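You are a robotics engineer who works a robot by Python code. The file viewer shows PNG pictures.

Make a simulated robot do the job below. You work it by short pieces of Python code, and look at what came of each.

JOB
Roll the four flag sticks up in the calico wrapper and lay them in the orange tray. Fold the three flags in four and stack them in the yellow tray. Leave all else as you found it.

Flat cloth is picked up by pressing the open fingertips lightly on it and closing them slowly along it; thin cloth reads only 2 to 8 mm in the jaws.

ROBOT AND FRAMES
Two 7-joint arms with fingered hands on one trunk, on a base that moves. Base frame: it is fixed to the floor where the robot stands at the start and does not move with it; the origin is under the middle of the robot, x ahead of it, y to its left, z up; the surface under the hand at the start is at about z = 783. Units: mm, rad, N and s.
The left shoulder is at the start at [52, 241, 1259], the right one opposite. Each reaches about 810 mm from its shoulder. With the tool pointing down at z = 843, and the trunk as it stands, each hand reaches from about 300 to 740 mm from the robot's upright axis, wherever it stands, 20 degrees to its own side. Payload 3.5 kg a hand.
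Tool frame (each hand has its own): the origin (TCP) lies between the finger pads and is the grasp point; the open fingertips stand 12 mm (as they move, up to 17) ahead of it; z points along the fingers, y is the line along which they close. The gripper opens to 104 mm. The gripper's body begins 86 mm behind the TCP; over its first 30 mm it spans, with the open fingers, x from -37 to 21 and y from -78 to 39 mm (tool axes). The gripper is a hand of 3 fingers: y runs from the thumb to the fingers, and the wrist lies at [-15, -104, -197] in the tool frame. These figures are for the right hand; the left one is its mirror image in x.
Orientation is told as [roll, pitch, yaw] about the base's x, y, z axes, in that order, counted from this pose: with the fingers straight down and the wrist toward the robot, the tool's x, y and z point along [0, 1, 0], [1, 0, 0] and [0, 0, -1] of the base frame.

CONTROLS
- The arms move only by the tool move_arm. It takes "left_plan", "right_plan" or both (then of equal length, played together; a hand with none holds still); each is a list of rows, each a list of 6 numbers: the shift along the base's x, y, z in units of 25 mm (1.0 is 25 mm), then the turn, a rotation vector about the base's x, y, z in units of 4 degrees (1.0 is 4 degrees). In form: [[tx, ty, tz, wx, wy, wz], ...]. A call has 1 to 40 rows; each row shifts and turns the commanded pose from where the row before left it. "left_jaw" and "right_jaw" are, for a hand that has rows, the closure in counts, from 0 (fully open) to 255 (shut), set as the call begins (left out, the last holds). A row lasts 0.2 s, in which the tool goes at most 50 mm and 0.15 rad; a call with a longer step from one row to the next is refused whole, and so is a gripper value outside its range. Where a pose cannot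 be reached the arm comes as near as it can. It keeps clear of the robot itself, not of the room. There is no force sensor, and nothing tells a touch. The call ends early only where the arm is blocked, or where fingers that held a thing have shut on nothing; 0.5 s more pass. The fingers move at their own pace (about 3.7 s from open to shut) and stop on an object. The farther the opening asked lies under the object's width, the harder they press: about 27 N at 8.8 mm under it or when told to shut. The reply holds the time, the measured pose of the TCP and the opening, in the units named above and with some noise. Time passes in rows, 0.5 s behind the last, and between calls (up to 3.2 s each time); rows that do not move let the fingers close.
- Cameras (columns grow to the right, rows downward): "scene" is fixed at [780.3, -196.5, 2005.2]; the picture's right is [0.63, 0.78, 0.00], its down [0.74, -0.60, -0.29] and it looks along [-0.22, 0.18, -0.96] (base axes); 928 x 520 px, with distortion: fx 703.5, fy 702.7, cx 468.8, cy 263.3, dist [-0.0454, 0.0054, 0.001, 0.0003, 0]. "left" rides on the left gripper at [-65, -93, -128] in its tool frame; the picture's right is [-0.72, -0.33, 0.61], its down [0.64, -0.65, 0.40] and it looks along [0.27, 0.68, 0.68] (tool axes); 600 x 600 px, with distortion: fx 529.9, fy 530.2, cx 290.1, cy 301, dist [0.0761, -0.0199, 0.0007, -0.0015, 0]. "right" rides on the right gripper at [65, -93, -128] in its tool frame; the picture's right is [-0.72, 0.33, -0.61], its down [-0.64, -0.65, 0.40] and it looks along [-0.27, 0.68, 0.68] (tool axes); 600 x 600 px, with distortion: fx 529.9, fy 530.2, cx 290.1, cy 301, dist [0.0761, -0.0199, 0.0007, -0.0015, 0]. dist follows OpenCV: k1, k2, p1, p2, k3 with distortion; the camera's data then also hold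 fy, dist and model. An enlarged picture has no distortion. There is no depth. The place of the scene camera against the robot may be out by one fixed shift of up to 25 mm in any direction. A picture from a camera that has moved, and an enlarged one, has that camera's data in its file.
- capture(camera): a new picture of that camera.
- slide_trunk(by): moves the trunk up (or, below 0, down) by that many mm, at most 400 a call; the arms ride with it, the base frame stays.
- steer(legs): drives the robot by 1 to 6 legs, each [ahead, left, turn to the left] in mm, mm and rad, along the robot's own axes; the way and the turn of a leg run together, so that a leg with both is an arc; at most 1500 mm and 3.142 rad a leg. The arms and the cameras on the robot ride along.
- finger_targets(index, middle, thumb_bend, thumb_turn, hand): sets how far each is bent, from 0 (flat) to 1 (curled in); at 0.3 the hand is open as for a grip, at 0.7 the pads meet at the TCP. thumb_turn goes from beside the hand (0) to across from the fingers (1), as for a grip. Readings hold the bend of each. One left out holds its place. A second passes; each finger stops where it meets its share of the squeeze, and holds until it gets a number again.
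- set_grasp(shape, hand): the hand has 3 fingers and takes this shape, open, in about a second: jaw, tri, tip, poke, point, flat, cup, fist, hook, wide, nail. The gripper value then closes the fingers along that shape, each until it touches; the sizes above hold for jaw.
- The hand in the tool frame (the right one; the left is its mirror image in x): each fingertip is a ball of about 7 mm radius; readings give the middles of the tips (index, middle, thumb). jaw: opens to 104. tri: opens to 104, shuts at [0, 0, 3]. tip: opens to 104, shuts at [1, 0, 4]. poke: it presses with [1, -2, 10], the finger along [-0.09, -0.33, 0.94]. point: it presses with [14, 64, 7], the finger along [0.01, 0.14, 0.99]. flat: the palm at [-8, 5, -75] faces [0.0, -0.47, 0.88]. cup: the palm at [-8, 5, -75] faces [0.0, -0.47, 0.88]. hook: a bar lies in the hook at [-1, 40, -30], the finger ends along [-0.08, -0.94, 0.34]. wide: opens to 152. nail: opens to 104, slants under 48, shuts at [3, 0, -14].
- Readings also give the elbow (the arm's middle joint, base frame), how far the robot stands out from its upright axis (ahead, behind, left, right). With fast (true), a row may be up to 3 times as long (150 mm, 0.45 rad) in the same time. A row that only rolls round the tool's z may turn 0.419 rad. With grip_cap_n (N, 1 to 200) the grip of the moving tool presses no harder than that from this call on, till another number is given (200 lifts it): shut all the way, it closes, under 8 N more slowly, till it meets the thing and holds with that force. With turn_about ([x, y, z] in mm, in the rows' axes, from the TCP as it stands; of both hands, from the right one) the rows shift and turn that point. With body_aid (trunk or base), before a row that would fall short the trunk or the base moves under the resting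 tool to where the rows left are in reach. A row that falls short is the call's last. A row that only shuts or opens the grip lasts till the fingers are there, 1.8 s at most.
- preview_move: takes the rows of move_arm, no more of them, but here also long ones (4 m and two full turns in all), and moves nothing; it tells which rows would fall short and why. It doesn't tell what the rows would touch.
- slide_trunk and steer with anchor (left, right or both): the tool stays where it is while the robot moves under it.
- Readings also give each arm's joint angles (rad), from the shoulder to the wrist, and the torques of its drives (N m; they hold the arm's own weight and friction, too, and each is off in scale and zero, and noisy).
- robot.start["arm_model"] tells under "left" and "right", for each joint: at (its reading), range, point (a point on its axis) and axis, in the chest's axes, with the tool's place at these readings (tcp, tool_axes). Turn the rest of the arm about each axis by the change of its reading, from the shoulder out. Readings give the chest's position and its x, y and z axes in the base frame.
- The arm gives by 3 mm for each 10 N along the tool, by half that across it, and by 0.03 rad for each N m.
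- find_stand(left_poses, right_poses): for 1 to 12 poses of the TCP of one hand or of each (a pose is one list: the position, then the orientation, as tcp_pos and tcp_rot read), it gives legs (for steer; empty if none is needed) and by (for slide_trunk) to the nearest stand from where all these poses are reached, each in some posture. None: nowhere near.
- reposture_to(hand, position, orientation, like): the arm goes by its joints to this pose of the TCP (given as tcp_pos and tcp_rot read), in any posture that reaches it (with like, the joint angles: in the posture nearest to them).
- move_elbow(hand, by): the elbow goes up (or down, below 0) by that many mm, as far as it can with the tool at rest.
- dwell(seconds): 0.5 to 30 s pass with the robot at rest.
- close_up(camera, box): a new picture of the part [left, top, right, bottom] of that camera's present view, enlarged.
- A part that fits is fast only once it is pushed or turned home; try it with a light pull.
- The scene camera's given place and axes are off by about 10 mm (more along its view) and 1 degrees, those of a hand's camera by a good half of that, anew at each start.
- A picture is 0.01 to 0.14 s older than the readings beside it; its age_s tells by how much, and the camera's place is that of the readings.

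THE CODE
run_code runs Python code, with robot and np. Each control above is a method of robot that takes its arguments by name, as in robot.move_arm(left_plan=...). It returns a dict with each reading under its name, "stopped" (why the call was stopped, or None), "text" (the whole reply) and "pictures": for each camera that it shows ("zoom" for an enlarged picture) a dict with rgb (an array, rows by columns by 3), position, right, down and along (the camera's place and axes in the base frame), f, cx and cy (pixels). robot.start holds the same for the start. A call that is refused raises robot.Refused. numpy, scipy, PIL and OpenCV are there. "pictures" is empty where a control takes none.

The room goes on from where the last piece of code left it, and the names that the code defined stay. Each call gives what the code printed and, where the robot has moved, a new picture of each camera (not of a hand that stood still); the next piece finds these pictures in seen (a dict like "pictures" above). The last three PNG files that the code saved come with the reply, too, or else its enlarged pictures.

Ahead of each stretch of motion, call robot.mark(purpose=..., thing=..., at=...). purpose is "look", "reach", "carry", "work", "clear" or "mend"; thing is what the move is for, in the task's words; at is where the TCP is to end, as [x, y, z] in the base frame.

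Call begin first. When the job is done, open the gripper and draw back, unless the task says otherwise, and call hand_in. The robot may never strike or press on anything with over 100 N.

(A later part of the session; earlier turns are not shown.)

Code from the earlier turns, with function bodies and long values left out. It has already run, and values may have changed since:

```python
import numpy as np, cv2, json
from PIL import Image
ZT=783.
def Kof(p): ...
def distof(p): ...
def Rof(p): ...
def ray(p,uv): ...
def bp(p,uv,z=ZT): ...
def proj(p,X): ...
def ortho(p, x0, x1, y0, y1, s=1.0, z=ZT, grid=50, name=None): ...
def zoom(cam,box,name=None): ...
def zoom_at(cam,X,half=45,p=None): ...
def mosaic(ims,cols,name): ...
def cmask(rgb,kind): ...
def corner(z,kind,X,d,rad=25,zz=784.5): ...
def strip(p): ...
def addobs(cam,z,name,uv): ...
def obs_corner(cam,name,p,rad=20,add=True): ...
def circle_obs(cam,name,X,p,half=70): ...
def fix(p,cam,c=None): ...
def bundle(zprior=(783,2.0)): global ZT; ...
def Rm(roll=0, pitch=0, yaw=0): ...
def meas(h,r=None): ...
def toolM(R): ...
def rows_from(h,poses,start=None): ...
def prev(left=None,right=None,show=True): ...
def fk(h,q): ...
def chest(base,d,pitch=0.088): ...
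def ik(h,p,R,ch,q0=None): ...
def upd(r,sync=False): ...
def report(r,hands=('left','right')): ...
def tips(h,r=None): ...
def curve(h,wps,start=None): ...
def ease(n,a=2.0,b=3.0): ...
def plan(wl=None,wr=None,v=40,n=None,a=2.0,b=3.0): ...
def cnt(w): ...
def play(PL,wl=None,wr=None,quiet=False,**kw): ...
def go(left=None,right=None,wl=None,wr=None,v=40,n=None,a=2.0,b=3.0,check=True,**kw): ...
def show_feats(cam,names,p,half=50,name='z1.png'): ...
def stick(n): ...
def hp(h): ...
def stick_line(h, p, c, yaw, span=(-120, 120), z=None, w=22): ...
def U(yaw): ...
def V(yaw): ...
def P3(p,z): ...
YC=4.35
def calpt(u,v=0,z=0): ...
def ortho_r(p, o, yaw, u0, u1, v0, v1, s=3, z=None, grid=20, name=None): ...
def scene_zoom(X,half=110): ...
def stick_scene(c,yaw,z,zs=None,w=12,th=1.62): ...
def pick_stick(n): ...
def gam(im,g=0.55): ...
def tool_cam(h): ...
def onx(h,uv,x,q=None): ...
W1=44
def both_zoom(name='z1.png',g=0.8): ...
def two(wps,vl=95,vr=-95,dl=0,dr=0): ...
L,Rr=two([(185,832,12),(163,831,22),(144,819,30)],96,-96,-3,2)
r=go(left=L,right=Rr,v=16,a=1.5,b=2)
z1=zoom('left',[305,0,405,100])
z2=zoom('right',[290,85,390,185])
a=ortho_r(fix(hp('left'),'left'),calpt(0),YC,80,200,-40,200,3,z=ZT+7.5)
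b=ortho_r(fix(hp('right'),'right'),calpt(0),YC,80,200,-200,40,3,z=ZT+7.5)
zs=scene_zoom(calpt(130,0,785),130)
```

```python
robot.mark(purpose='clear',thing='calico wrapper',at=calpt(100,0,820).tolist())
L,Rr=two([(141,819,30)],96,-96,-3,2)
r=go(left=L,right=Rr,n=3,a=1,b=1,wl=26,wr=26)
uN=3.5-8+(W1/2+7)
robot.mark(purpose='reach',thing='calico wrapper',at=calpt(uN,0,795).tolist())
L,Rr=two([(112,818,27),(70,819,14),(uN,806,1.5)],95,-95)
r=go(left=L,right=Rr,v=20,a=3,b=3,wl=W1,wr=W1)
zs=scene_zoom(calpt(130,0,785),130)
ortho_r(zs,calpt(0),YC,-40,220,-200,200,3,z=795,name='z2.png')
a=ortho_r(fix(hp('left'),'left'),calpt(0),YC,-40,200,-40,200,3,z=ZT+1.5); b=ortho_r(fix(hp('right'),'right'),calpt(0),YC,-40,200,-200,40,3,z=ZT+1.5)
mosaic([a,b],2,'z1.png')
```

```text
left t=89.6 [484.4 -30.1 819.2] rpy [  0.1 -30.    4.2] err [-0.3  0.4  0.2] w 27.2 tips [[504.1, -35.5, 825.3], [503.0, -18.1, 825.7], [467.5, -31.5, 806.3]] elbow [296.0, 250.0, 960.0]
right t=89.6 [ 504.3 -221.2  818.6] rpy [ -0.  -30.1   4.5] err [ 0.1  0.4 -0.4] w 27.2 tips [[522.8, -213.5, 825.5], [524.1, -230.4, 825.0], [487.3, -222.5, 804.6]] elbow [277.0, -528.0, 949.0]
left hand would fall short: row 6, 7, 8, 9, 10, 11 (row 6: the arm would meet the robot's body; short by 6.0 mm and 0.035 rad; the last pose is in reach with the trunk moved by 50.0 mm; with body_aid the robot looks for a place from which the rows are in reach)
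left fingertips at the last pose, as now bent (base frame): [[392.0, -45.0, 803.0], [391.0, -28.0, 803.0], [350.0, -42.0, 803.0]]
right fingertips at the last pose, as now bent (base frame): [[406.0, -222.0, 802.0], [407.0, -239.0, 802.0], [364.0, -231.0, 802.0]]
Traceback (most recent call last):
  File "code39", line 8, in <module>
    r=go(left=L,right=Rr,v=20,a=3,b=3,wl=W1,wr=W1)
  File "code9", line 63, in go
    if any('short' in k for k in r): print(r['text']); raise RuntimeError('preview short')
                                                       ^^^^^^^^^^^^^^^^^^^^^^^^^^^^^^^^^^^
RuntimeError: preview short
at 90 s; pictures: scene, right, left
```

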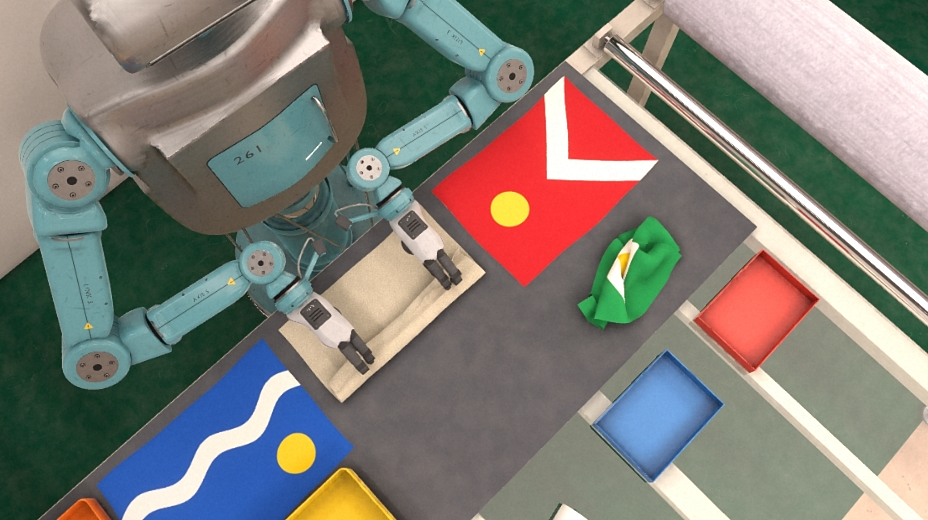

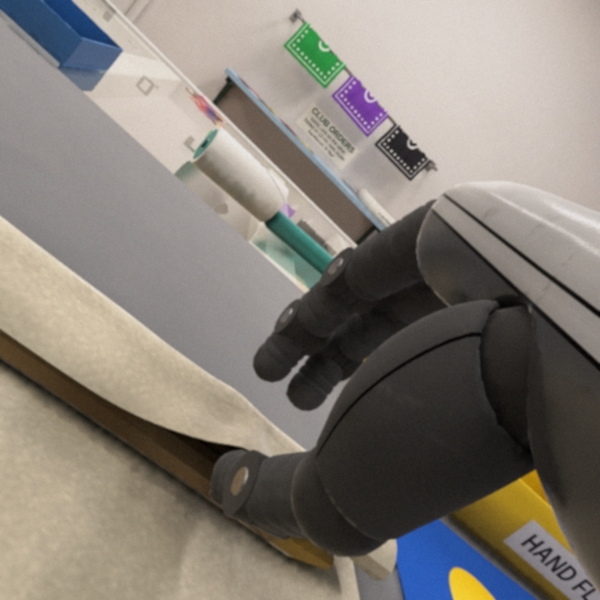

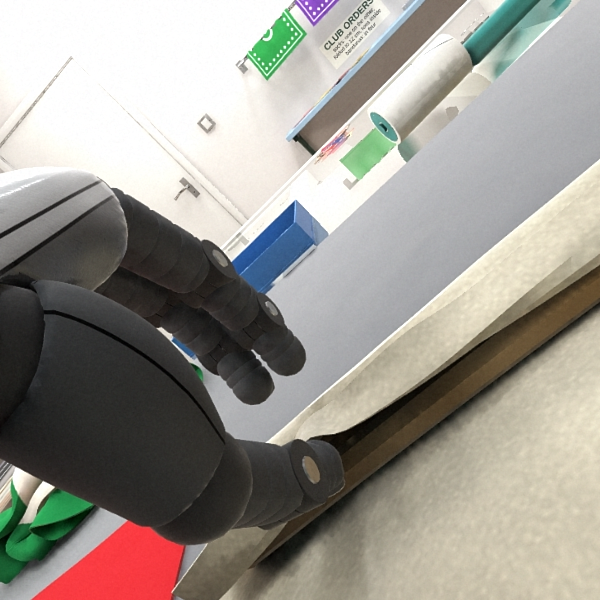

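```python
r=robot.steer(legs=[[-70,0,0]]); upd(r,True); report(r); print(r['chest position'])
zs=scene_zoom(calpt(130,0,785),130)
ortho_r(zs,calpt(0),YC,-40,220,-200,200,3,z=800,name='z2.png')
z1=zoom('left',[200,250,550,600]); z2=zoom('right',[0,220,380,600]); mosaic([z1['rgb'],z2['rgb']],2,'z1.png')
```

```text
left t=90.9 [414.8 -32.4 819.8] rpy [  0.1 -30.1   4.2] err [0. 0. 0.] w 27.2 tips [[434.5, -37.8, 825.9], [433.4, -20.4, 826.3], [397.9, -33.8, 806.8]] elbow [227.0, 248.0, 960.0]
right t=90.9 [ 434.6 -223.4  819.3] rpy [ -0.  -30.1   4.5] err [0. 0. 0.] w 27.2 tips [[453.1, -215.7, 826.2], [454.4, -232.6, 825.7], [417.6, -224.7, 805.3]] elbow [207.0, -530.0, 949.0]
[48.8, -132.2, 1175.4]
at 91 s; pictures: scene, right, left, z2.png, z1.png
```

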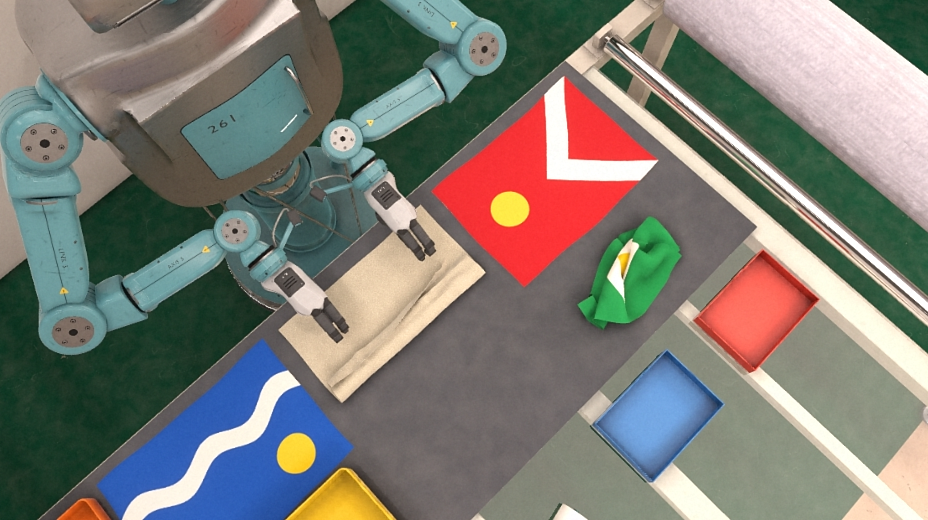

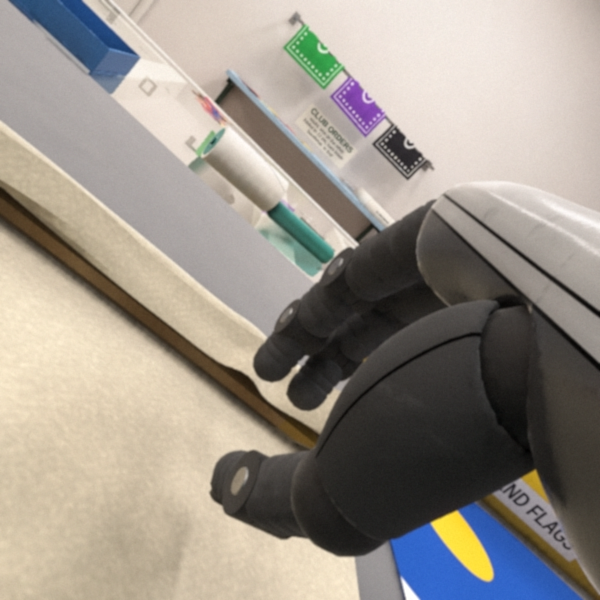

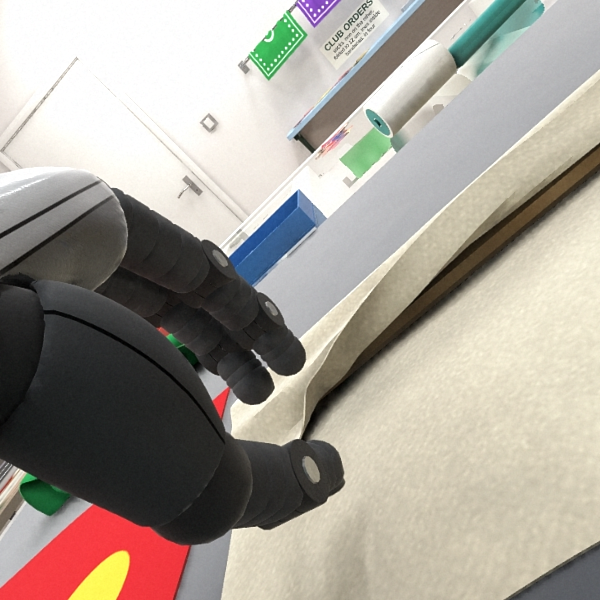

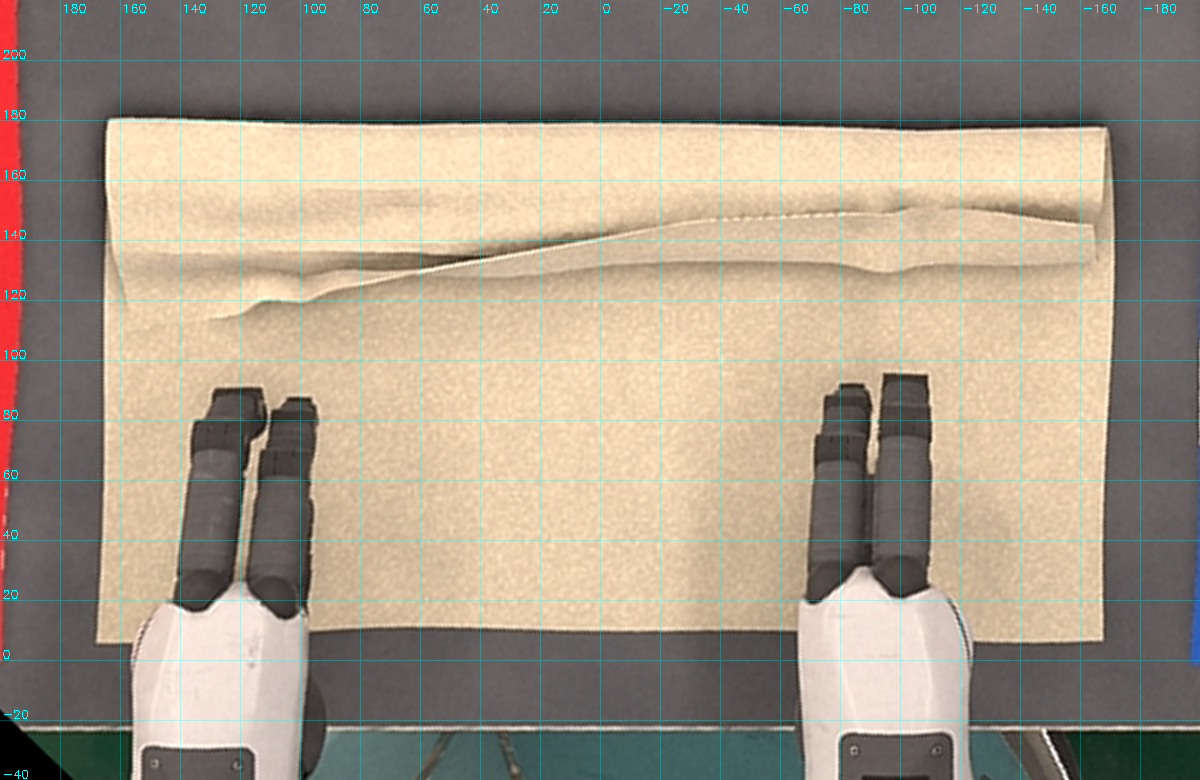

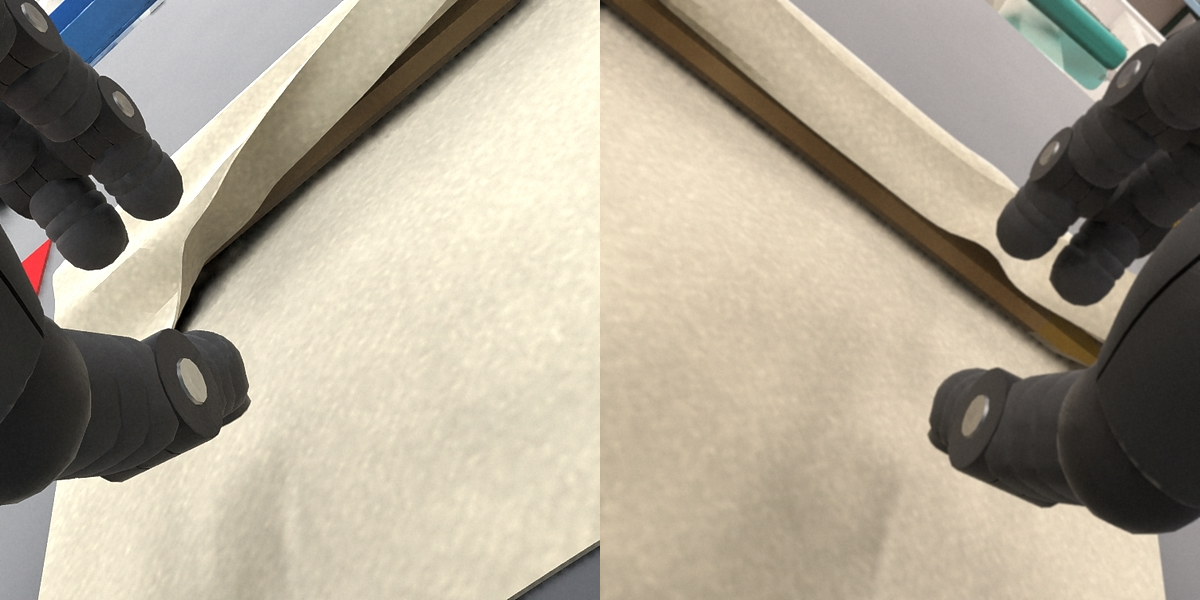

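```python
def tcp_for(tip,R,off):  # TCP such that the tool point off lies at tip
    return np.array(tip,float)-toolM(R)@np.array(off,float)
fo=[-2.5,28.8,4]
def fw(u,z,th,v=-78): 
    R=Rm(0,-th,YC); return (tcp_for(calpt(u,v,z),R,fo),R)
robot.mark(purpose='work',thing='calico wrapper',at=fw(118,800,4)[0].tolist())
uN=4.5-8+(W1/2+7)
r=go(left=[(calpt(uN,95,808),Rm(0,-1.5,YC))],right=[fw(130,834,24),fw(163,830,20),fw(164,817.5,18)],v=18,wl=W1,wr=W1)
zs=scene_zoom(calpt(130,0,785),130)
a=ortho_r(zs,calpt(0),YC,90,200,-200,200,3,z=808)
z2=zoom('right',[0,150,400,550]); mosaic([a,z2['rgb']],1,'z1.png')
```

```text
left t=93.7 [373.3 -39.6 807.9] rpy [-0.1 -1.4  4.3] err [ 0.8  0.5 -0.1] w 43.6 tips [[402.7, -43.4, 804.5], [402.0, -26.4, 804.7], [343.5, -41.7, 804.2]] elbow [237.0, 244.0, 965.0]
right t=93.7 [ 495.6 -201.7  812.2] rpy [ -0.1 -17.9   4.5] err [ 0.6  0.  -0.2] w 43.2 tips [[523.8, -192.9, 817.1], [525.0, -210.3, 816.5], [468.1, -203.6, 800.2]] elbow [254.0, -496.0, 960.0]
at 94 s; pictures: scene, right, left, z1.png
```

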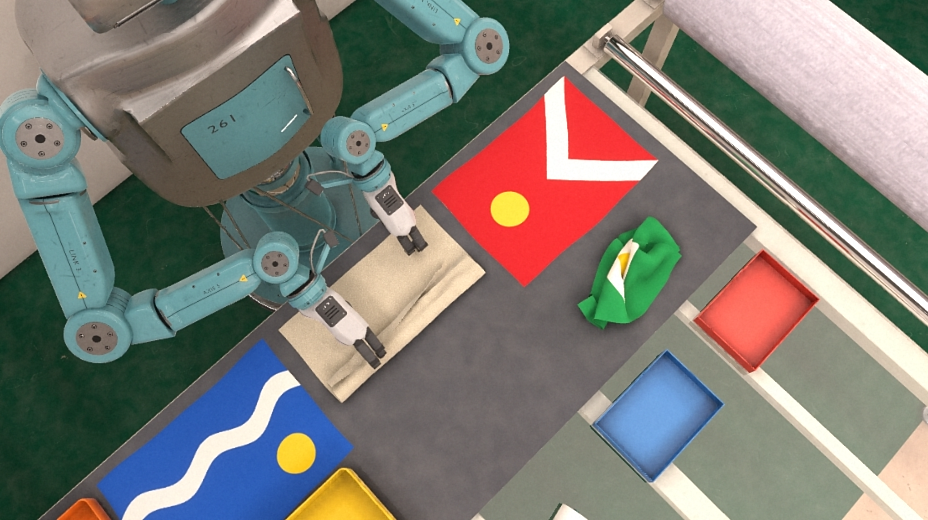

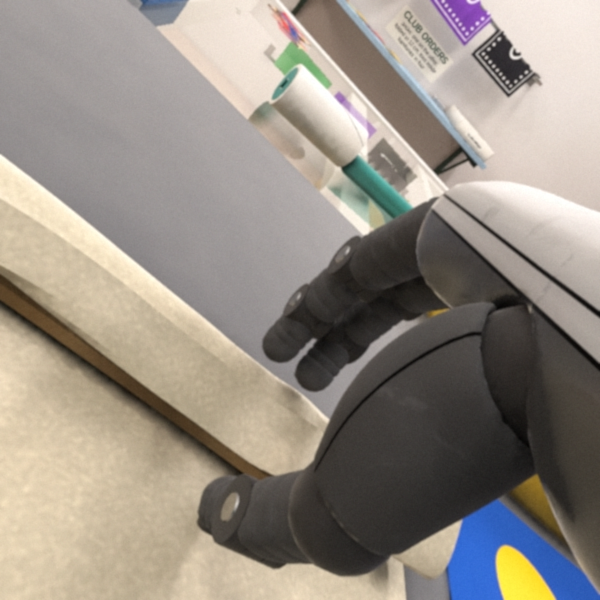

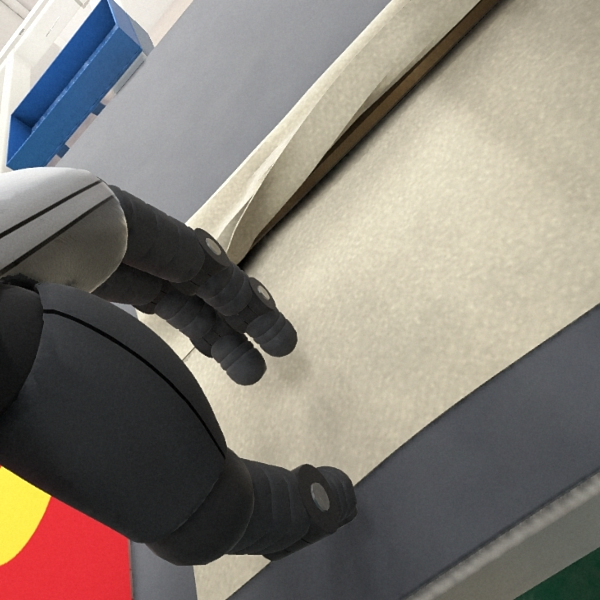

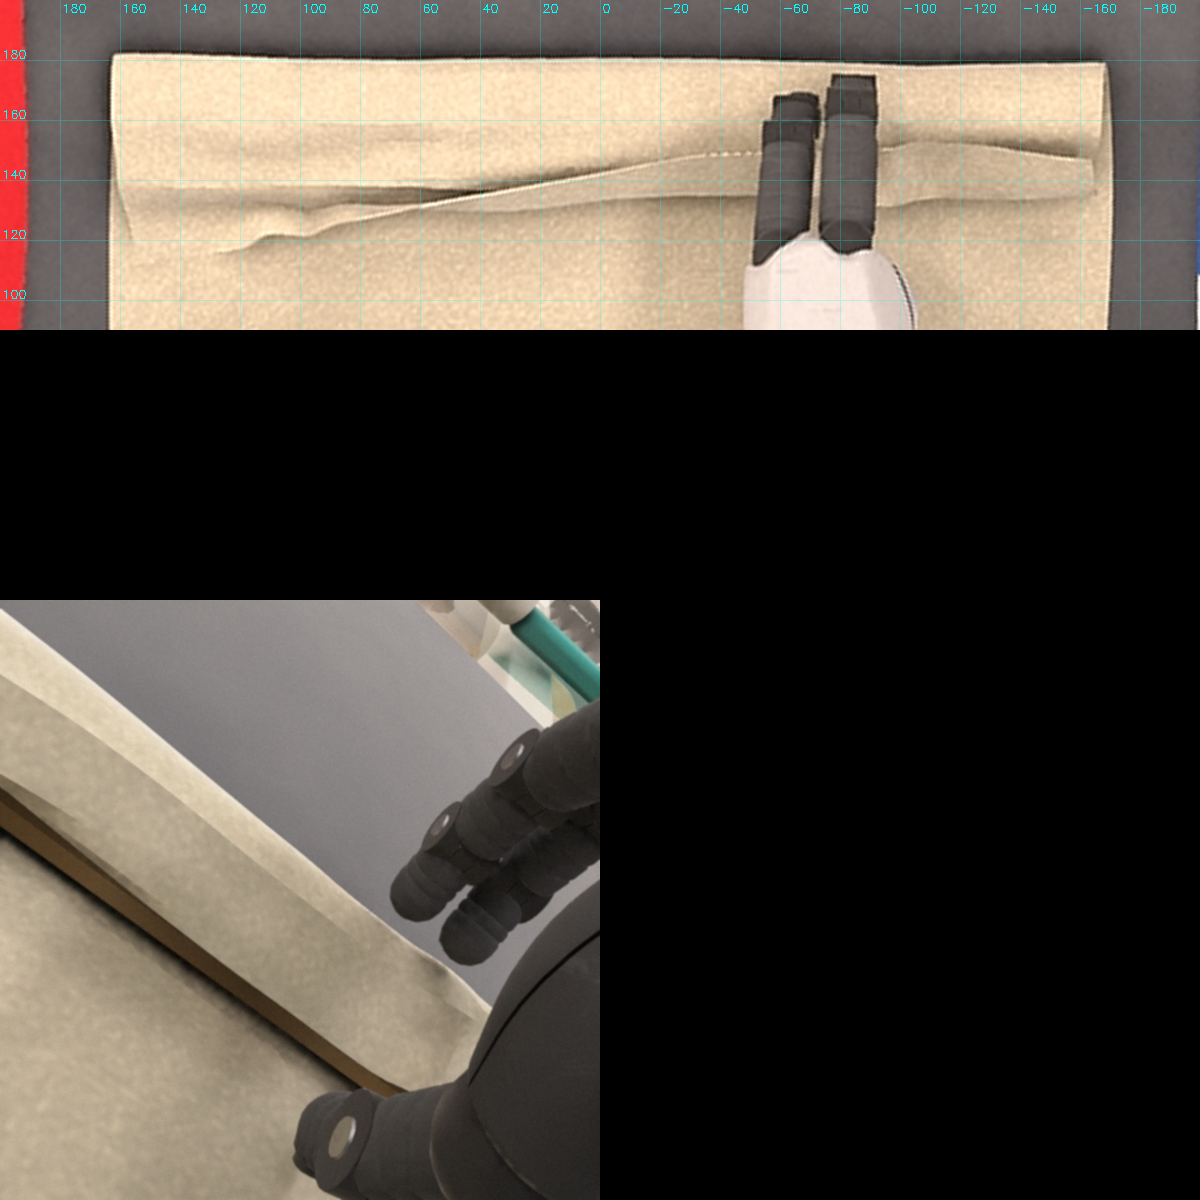

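```python
def to_cal(X):
    d=np.array(X)-calpt(0); return np.stack([d@U(YC),d@V(YC),d[...,2]],-1)
q=fix(z2,'right')
for nm,uv in [('hem',(100,150)),('hem',(300,303)),('top',(100,92)),('top',(300,257)),('crest',(200,338)),('stickbase',(200,375))]:
    print(nm,[to_cal(bp(q,uv,z)[0]).round(1).tolist() for z in (785,795,803,808,813)])
print(to_cal(fix(hp('scene'),'scene')['position']))
```

```text
hem [[172.6, 8.0, 785.0], [159.6, 6.7, 795.0], [149.1, 5.6, 803.0], [142.6, 4.9, 808.0], [136.1, 4.3, 813.0]]
hem [[175.5, -53.6, 785.0], [162.3, -50.1, 795.0], [151.6, -47.2, 803.0], [145.0, -45.5, 808.0], [138.4, -43.7, 813.0]]
top [[191.2, 18.7, 785.0], [176.7, 16.5, 795.0], [165.1, 14.7, 803.0], [157.8, 13.7, 808.0], [150.5, 12.6, 813.0]]
top [[191.7, -48.0, 785.0], [177.2, -44.9, 795.0], [165.5, -42.5, 803.0], [158.3, -40.9, 808.0], [151.0, -39.4, 813.0]]
crest [[142.9, -35.8, 785.0], [132.2, -33.7, 795.0], [123.6, -32.0, 803.0], [118.3, -30.9, 808.0], [112.9, -29.9, 813.0]]
stickbase [[134.1, -39.9, 785.0], [124.1, -37.4, 795.0], [116.1, -35.5, 803.0], [111.1, -34.3, 808.0], [106.1, -33.0, 813.0]]
[ 415.31734899  -92.80943297 1993.53630085]
at 94 s; pictures: none, as the robot has not moved
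```

```python
r=go(right=[fw(155,813.5,17),fw(147,809.3,15),fw(130,801,8),fw(114,795.5,2),fw(95,803,2,-84),(calpt(uN,-95,808),Rm(0,-1.5,YC))],v=9,a=1.5,b=2)
zs=scene_zoom(calpt(130,0,785),130)
ortho_r(zs,calpt(0),YC,-40,220,-200,200,3,z=800,name='z2.png')
a=ortho_r(fix(hp('left'),'left'),calpt(0),YC,-40,200,-40,200,3,z=ZT+1.5); b=ortho_r(fix(hp('right'),'right'),calpt(0),YC,-40,200,-200,40,3,z=ZT+1.5)
mosaic([a,b],2,'z1.png')
```

```text
right t=98.2 [ 387.9 -229.4  807.6] rpy [ 0.  -1.5  4.4] err [ 0.9  0.1 -0.4] w 43.2 tips [[416.5, -221.2, 804.0], [417.4, -238.1, 803.6], [358.2, -231.4, 803.8]] elbow [232.0, -526.0, 963.0]
at 98 s; pictures: scene, right, z2.png, z1.png
```

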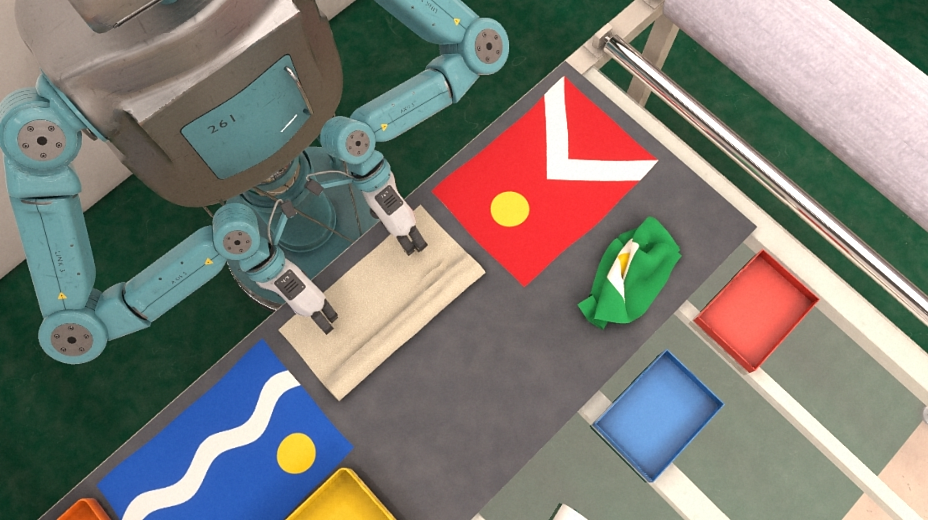

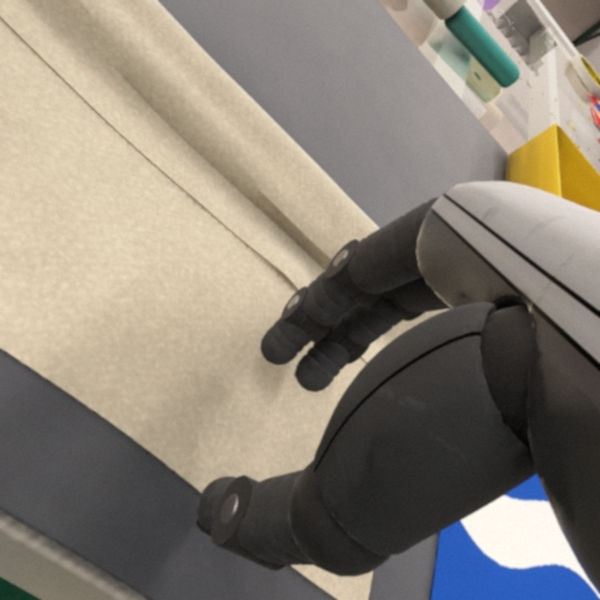

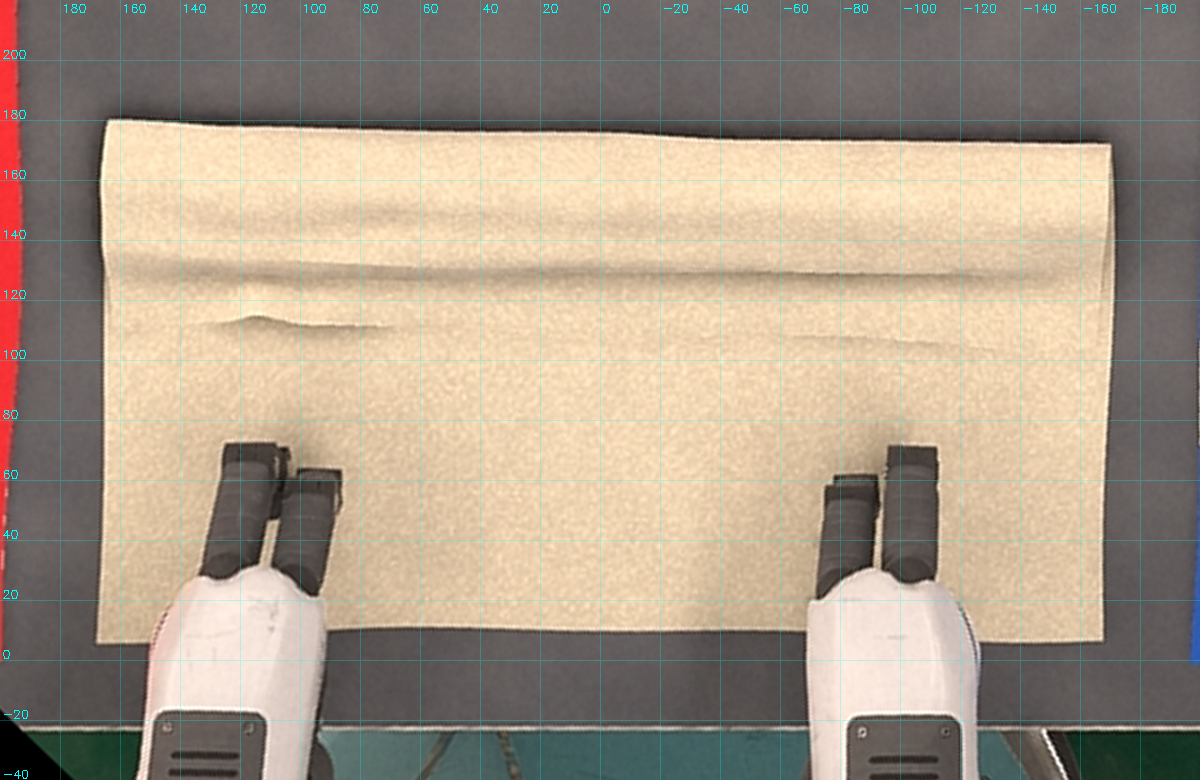

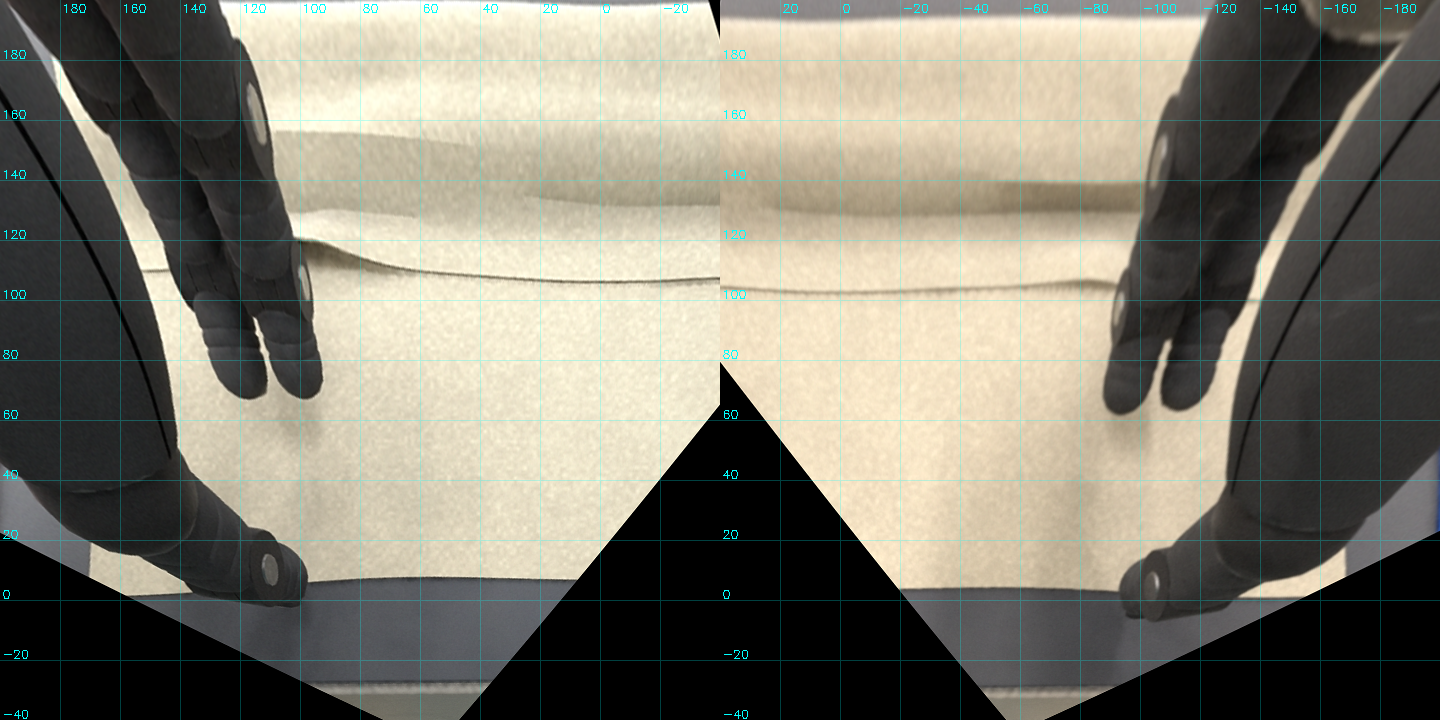

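```python
def edge_close(G,Rs,dirs,w,z,extra=2):
    # G: TCP xy per hand; dirs: the way the hand shifts while closing (toward the side that stays put)
    n=int(round(w/28/0.2))-1; sh=w/2-2
    PL={h:[(P3(G[h]+dirs[h]*sh*t,z),Rs[h]) for t in np.r_[np.arange(1,n+1)/n,np.ones(extra)]] for h in G}
    r=play(PL,wl=0,wr=0)
    for h in G: print(h,r[h+'_fingertips'])
    return r
robot.mark(purpose='reach',thing='calico wrapper',at=calpt(uN,95,794).tolist())
Rp=Rm(0,-3.3,YC)
G={'left':calpt(uN+0.5,95),'right':calpt(uN-1,-95)}
r=go(left=[(P3(G['left'],793.4),Rp)],right=[(P3(G['right'],793.6),Rp)],v=7,b=2)
r=edge_close(G,{'left':Rp,'right':Rp},{'left':U(YC),'right':U(YC)},44,793.4)
both_zoom()
zs=scene_zoom(calpt(130,0,785),130)
ortho_r(zs,calpt(0),YC,-40,220,-200,200,3,z=790,name='z2.png');
```

```text
left t=99.2 [373.8 -40.4 796.5] rpy [-0.1 -3.2  4.2] err [ 0.8 -0.4  3.1] w 44.0 tips [[403.2, -44.3, 794.0], [402.6, -27.3, 794.2], [344.1, -42.5, 791.8]] elbow [232.0, 244.0, 961.0]
right t=99.2 [ 386.5 -228.9  796.6] rpy [ 0.1 -3.3  4.5] err [0.5 0.7 3. ] w 43.6 tips [[415.1, -220.6, 793.9], [416.1, -237.5, 793.5], [356.9, -230.9, 791.9]] elbow [224.0, -528.0, 959.0]
left t=101.7 [393.  -38.4 793.9] rpy [ 0.  -3.1  4.3] err [0.  0.1 0.5] w 0.0 tips [[388.2, -43.6, 792.3], [385.7, -27.8, 792.4], [381.0, -37.9, 792.5]] elbow [236.0, 244.0, 965.0]
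right t=101.7 [ 405.2 -227.   796.8] rpy [ 0.2 -3.2  4.5] err [-0.7  1.1  3.4] w 0.0 tips [[405.4, -220.9, 793.6], [405.7, -238.4, 792.7], [397.6, -228.3, 791.2]] elbow [231.0, -524.0, 961.0]
left [[-4.8, -5.3, 1.3], [11.1, -6.6, 1.1], [1.4, -12.0, 0.8]]
right [[6.1, 0.5, 3.3], [-11.4, -0.6, 4.0], [-0.7, -8.0, 5.2]]
at 102 s; pictures: scene, right, left, z1.png, z2.png
```

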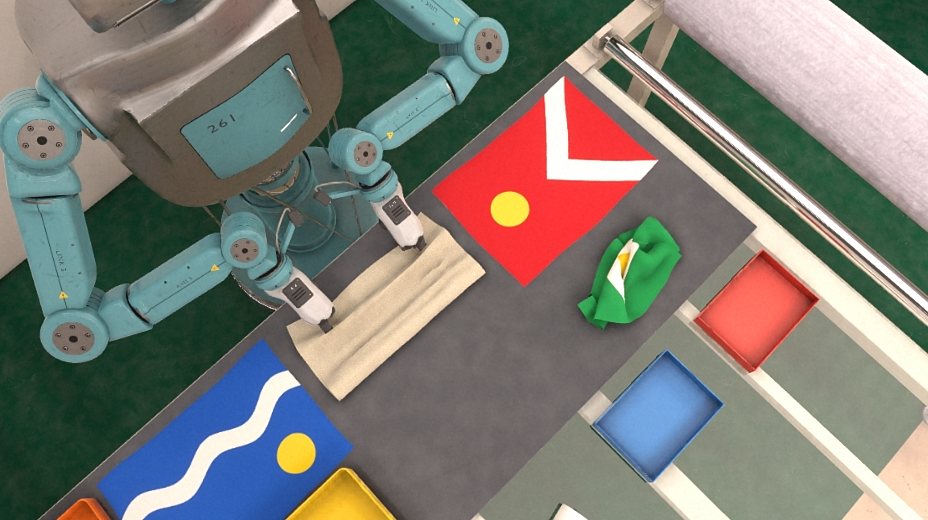

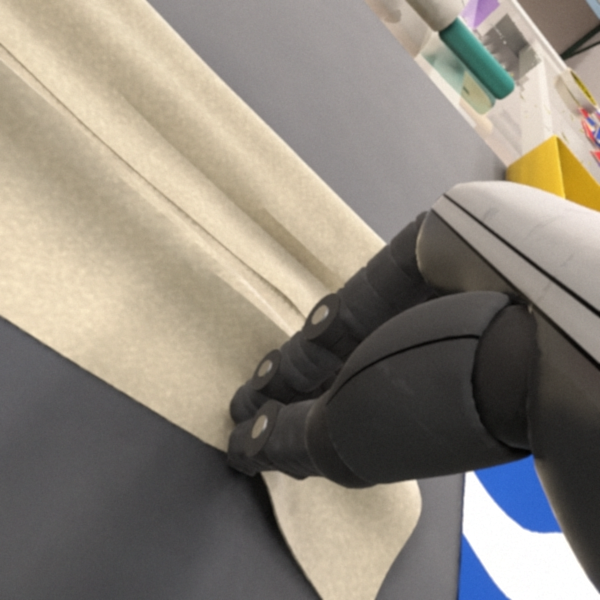

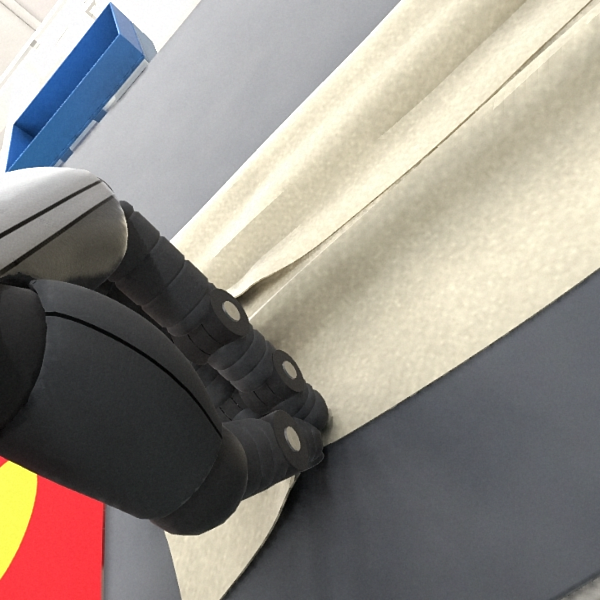

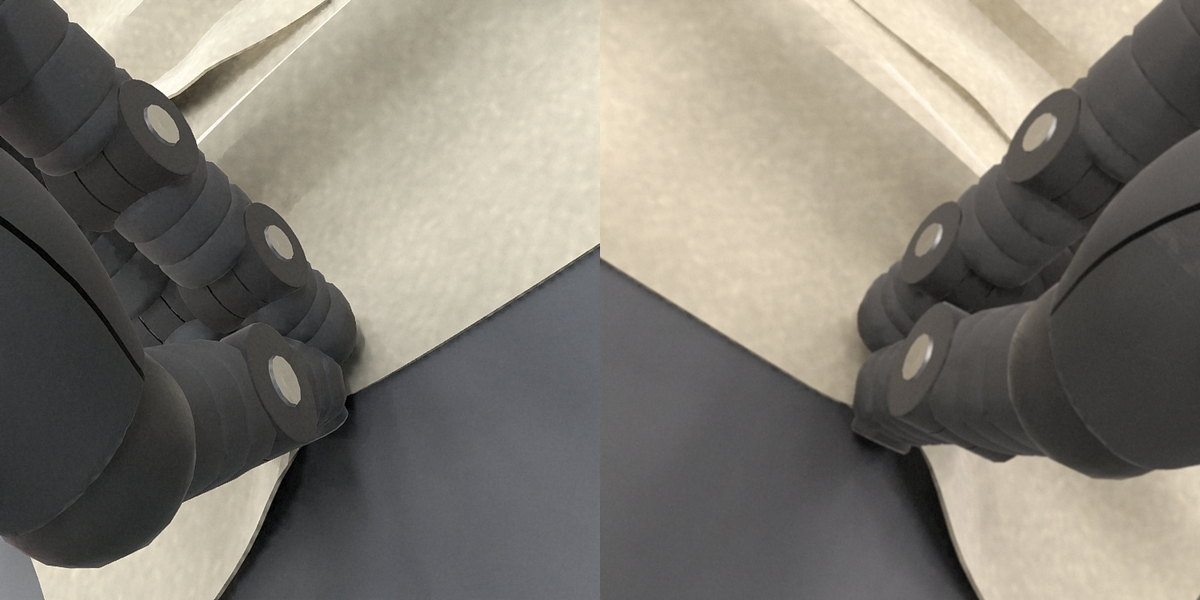

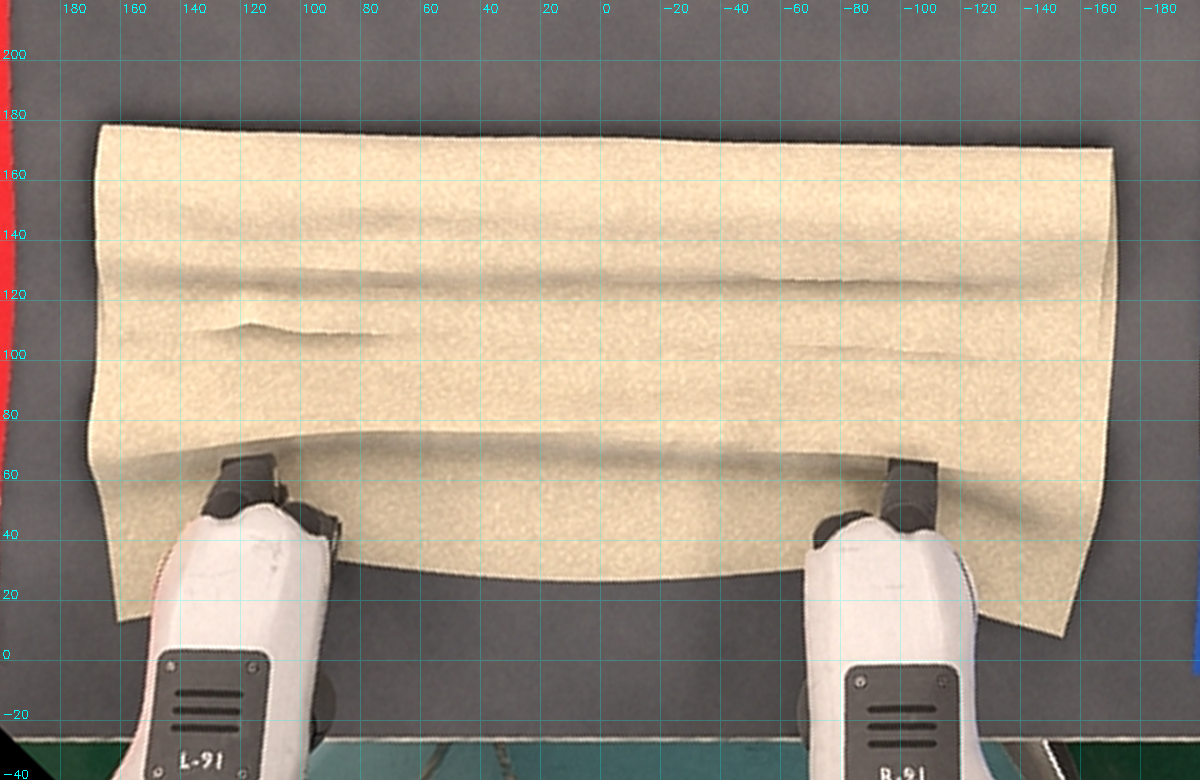

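```python
robot.mark(purpose='work',thing='calico wrapper',at=calpt(48,95,808).tolist())
r=go(left=[(calpt(48,95,808),Rm(0,0,YC))],right=[(calpt(46,-95,808),Rm(0,0,YC))],v=6,a=2,b=1)
print(r['left_fingertips'],r['right_fingertips'])
both_zoom()
zs=scene_zoom(calpt(130,0,785),130)
ortho_r(zs,calpt(0),YC,-40,220,-200,200,3,z=790,name='z2.png');
```

```text
left t=103.3 [395.5 -38.9 808.3] rpy [0.1 0.  4.3] err [ 0.5 -0.5  0.3] w 1.6 tips [[395.3, -45.9, 805.5], [393.4, -29.1, 806.7], [386.7, -40.0, 808.5]] elbow [246.0, 243.0, 973.0]
right t=103.3 [ 407.4 -228.4  807.6] rpy [-0.2 -0.1  4.5] err [-0.  -0.4 -0.4] w 0.0 tips [[410.1, -222.5, 804.2], [411.2, -239.7, 802.9], [402.3, -230.6, 804.6]] elbow [240.0, -521.0, 966.0]
[[-7.0, -0.7, 2.8], [9.9, -1.4, 1.6], [-0.4, -8.9, -0.2]] [[5.7, 3.2, 3.4], [-11.6, 2.9, 4.7], [-1.8, -5.3, 3.0]]
at 104 s; pictures: scene, right, left, z1.png, z2.png
```

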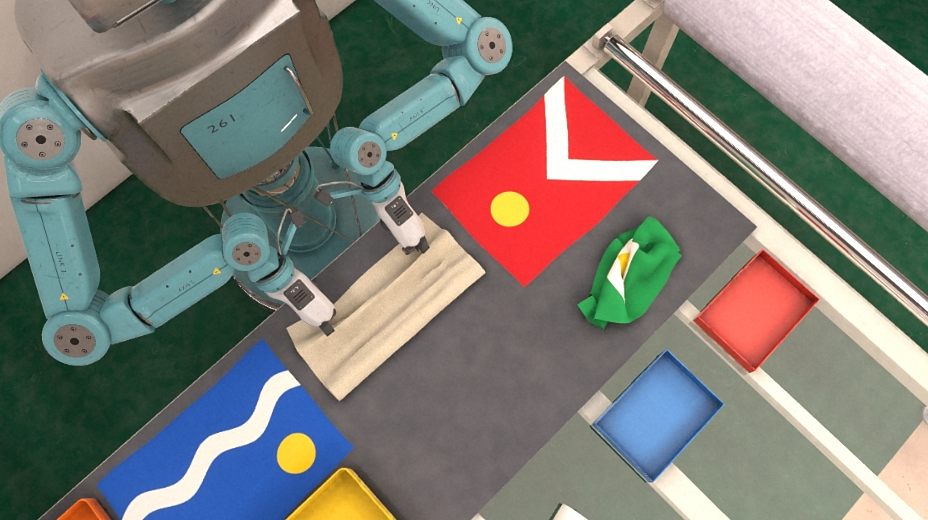

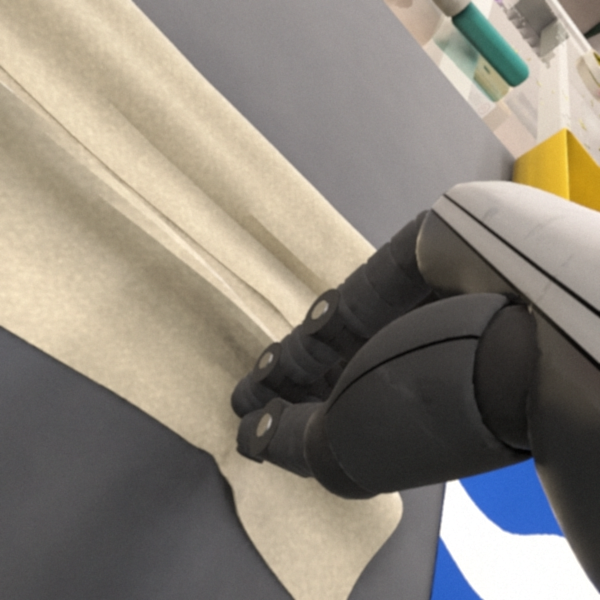

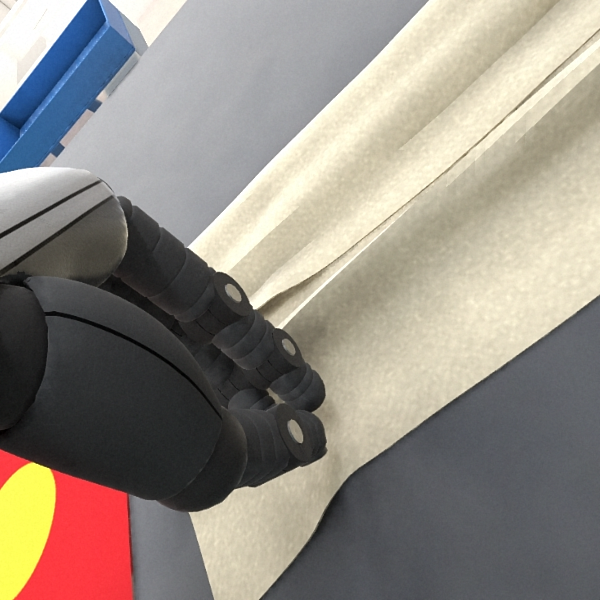

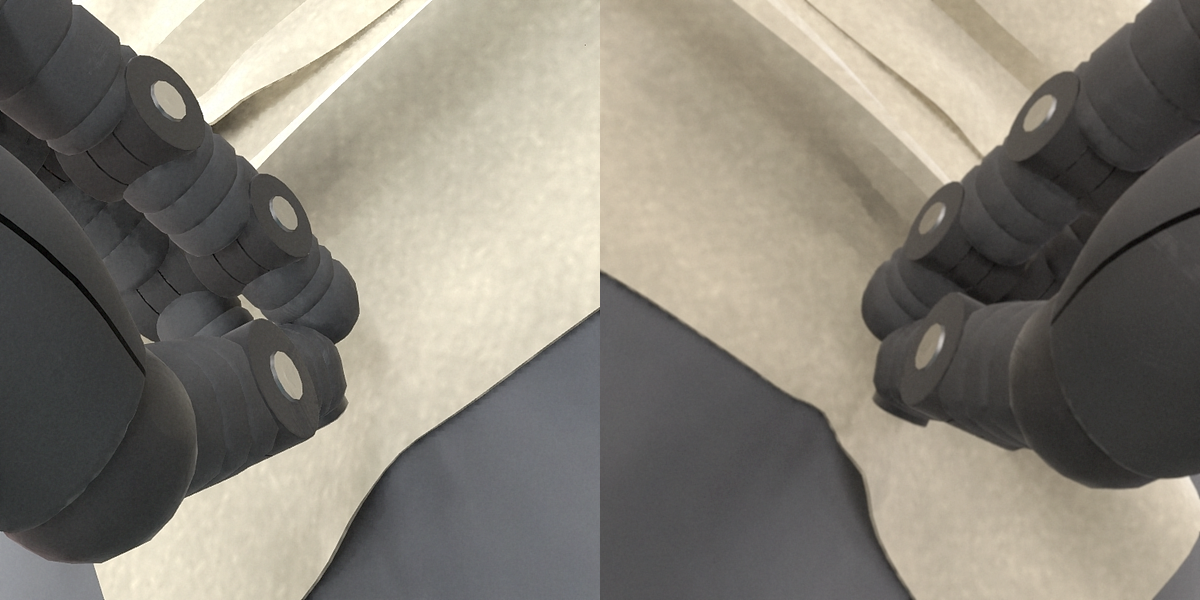

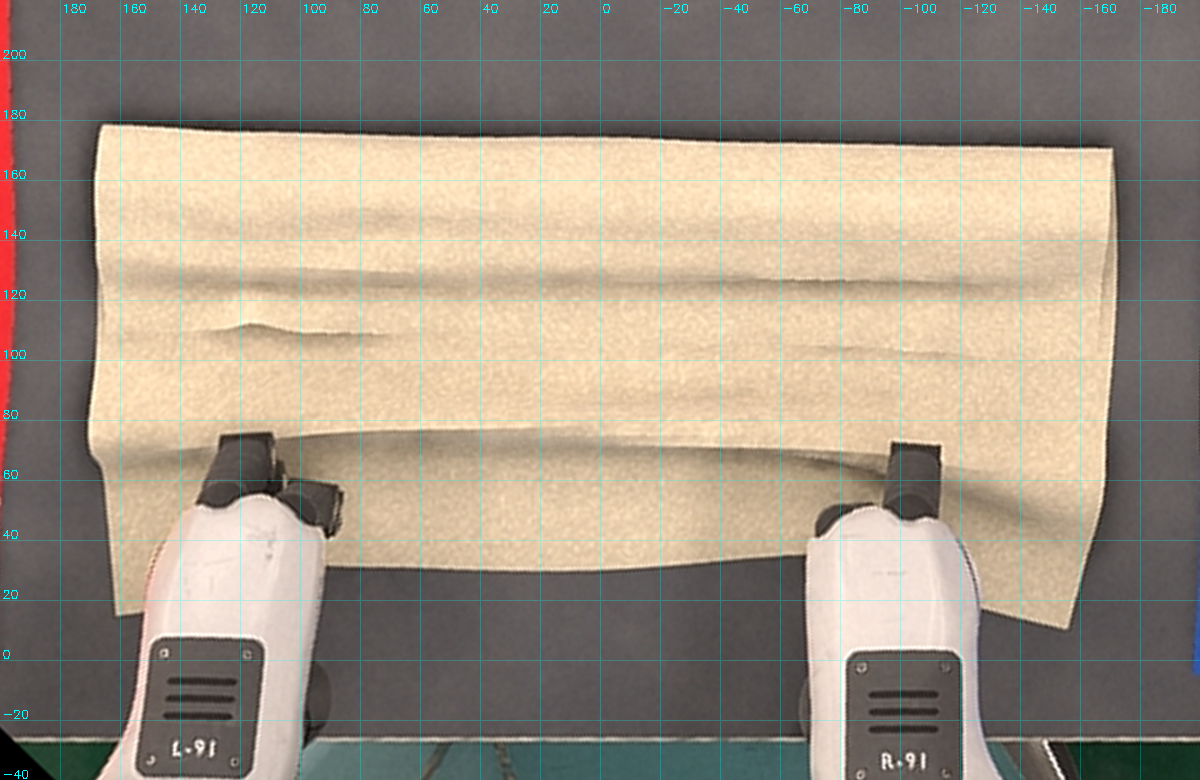

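```python
robot.mark(purpose='mend',thing='calico wrapper',at=calpt(63,95,794).tolist())
Rp=Rm(0,-0.6,YC)
G={'left':calpt(64,95),'right':calpt(60,-95)}
r=go(left=[(calpt(48,95,822),Rp),(P3(G['left'],826),Rp)],right=[(calpt(46,-95,822),Rp),(P3(G['right'],826),Rp)],n=9,a=1,b=1,wl=58,wr=58)
r=go(left=[P3(G['left'],793.4)],right=[P3(G['right'],793.4)],v=12,b=3)
print(r['left_fingertips'],r['right_fingertips'])
both_zoom()
```

```text
left t=106.8 [411.3 -37.7 826.2] rpy [-0.2 -0.3  4.3] err [ 0.4 -0.6  0.2] w 57.6 tips [[447.6, -40.9, 821.8], [446.4, -24.8, 822.2], [374.2, -40.1, 823.4]] elbow [253.9, 242.0, 980.0]
right t=106.8 [ 421.2 -227.3  825.4] rpy [ 0.2 -0.5  4.5] err [-0.2 -0.4 -0.6] w 57.8 tips [[456.6, -218.4, 822.4], [457.6, -235.8, 821.6], [385.1, -230.4, 822.1]] elbow [249.0, -518.0, 971.0]
left t=108.3 [411.5 -37.5 795.1] rpy [-0.2 -0.5  4.3] err [ 0.6 -0.4  1.7] w 57.6 tips [[447.8, -40.7, 790.8], [446.6, -24.6, 791.3], [374.4, -39.9, 792.2]] elbow [245.0, 243.0, 973.0]
right t=108.3 [ 421.5 -226.9  794.6] rpy [ 0.2 -0.5  4.5] err [0.1 0.  1.2] w 58.0 tips [[456.9, -218.0, 791.6], [457.9, -235.4, 790.8], [384.3, -231.0, 790.7]] elbow [241.0, -519.0, 965.0]
[[-5.9, 35.9, 4.6], [10.2, 35.9, 4.1], [0.4, -37.2, 2.6]] [[6.1, 36.0, 3.3], [-11.3, 35.6, 4.1], [-1.2, -37.4, 3.6]]
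at 108 s; pictures: scene, right, left, z1.png
```

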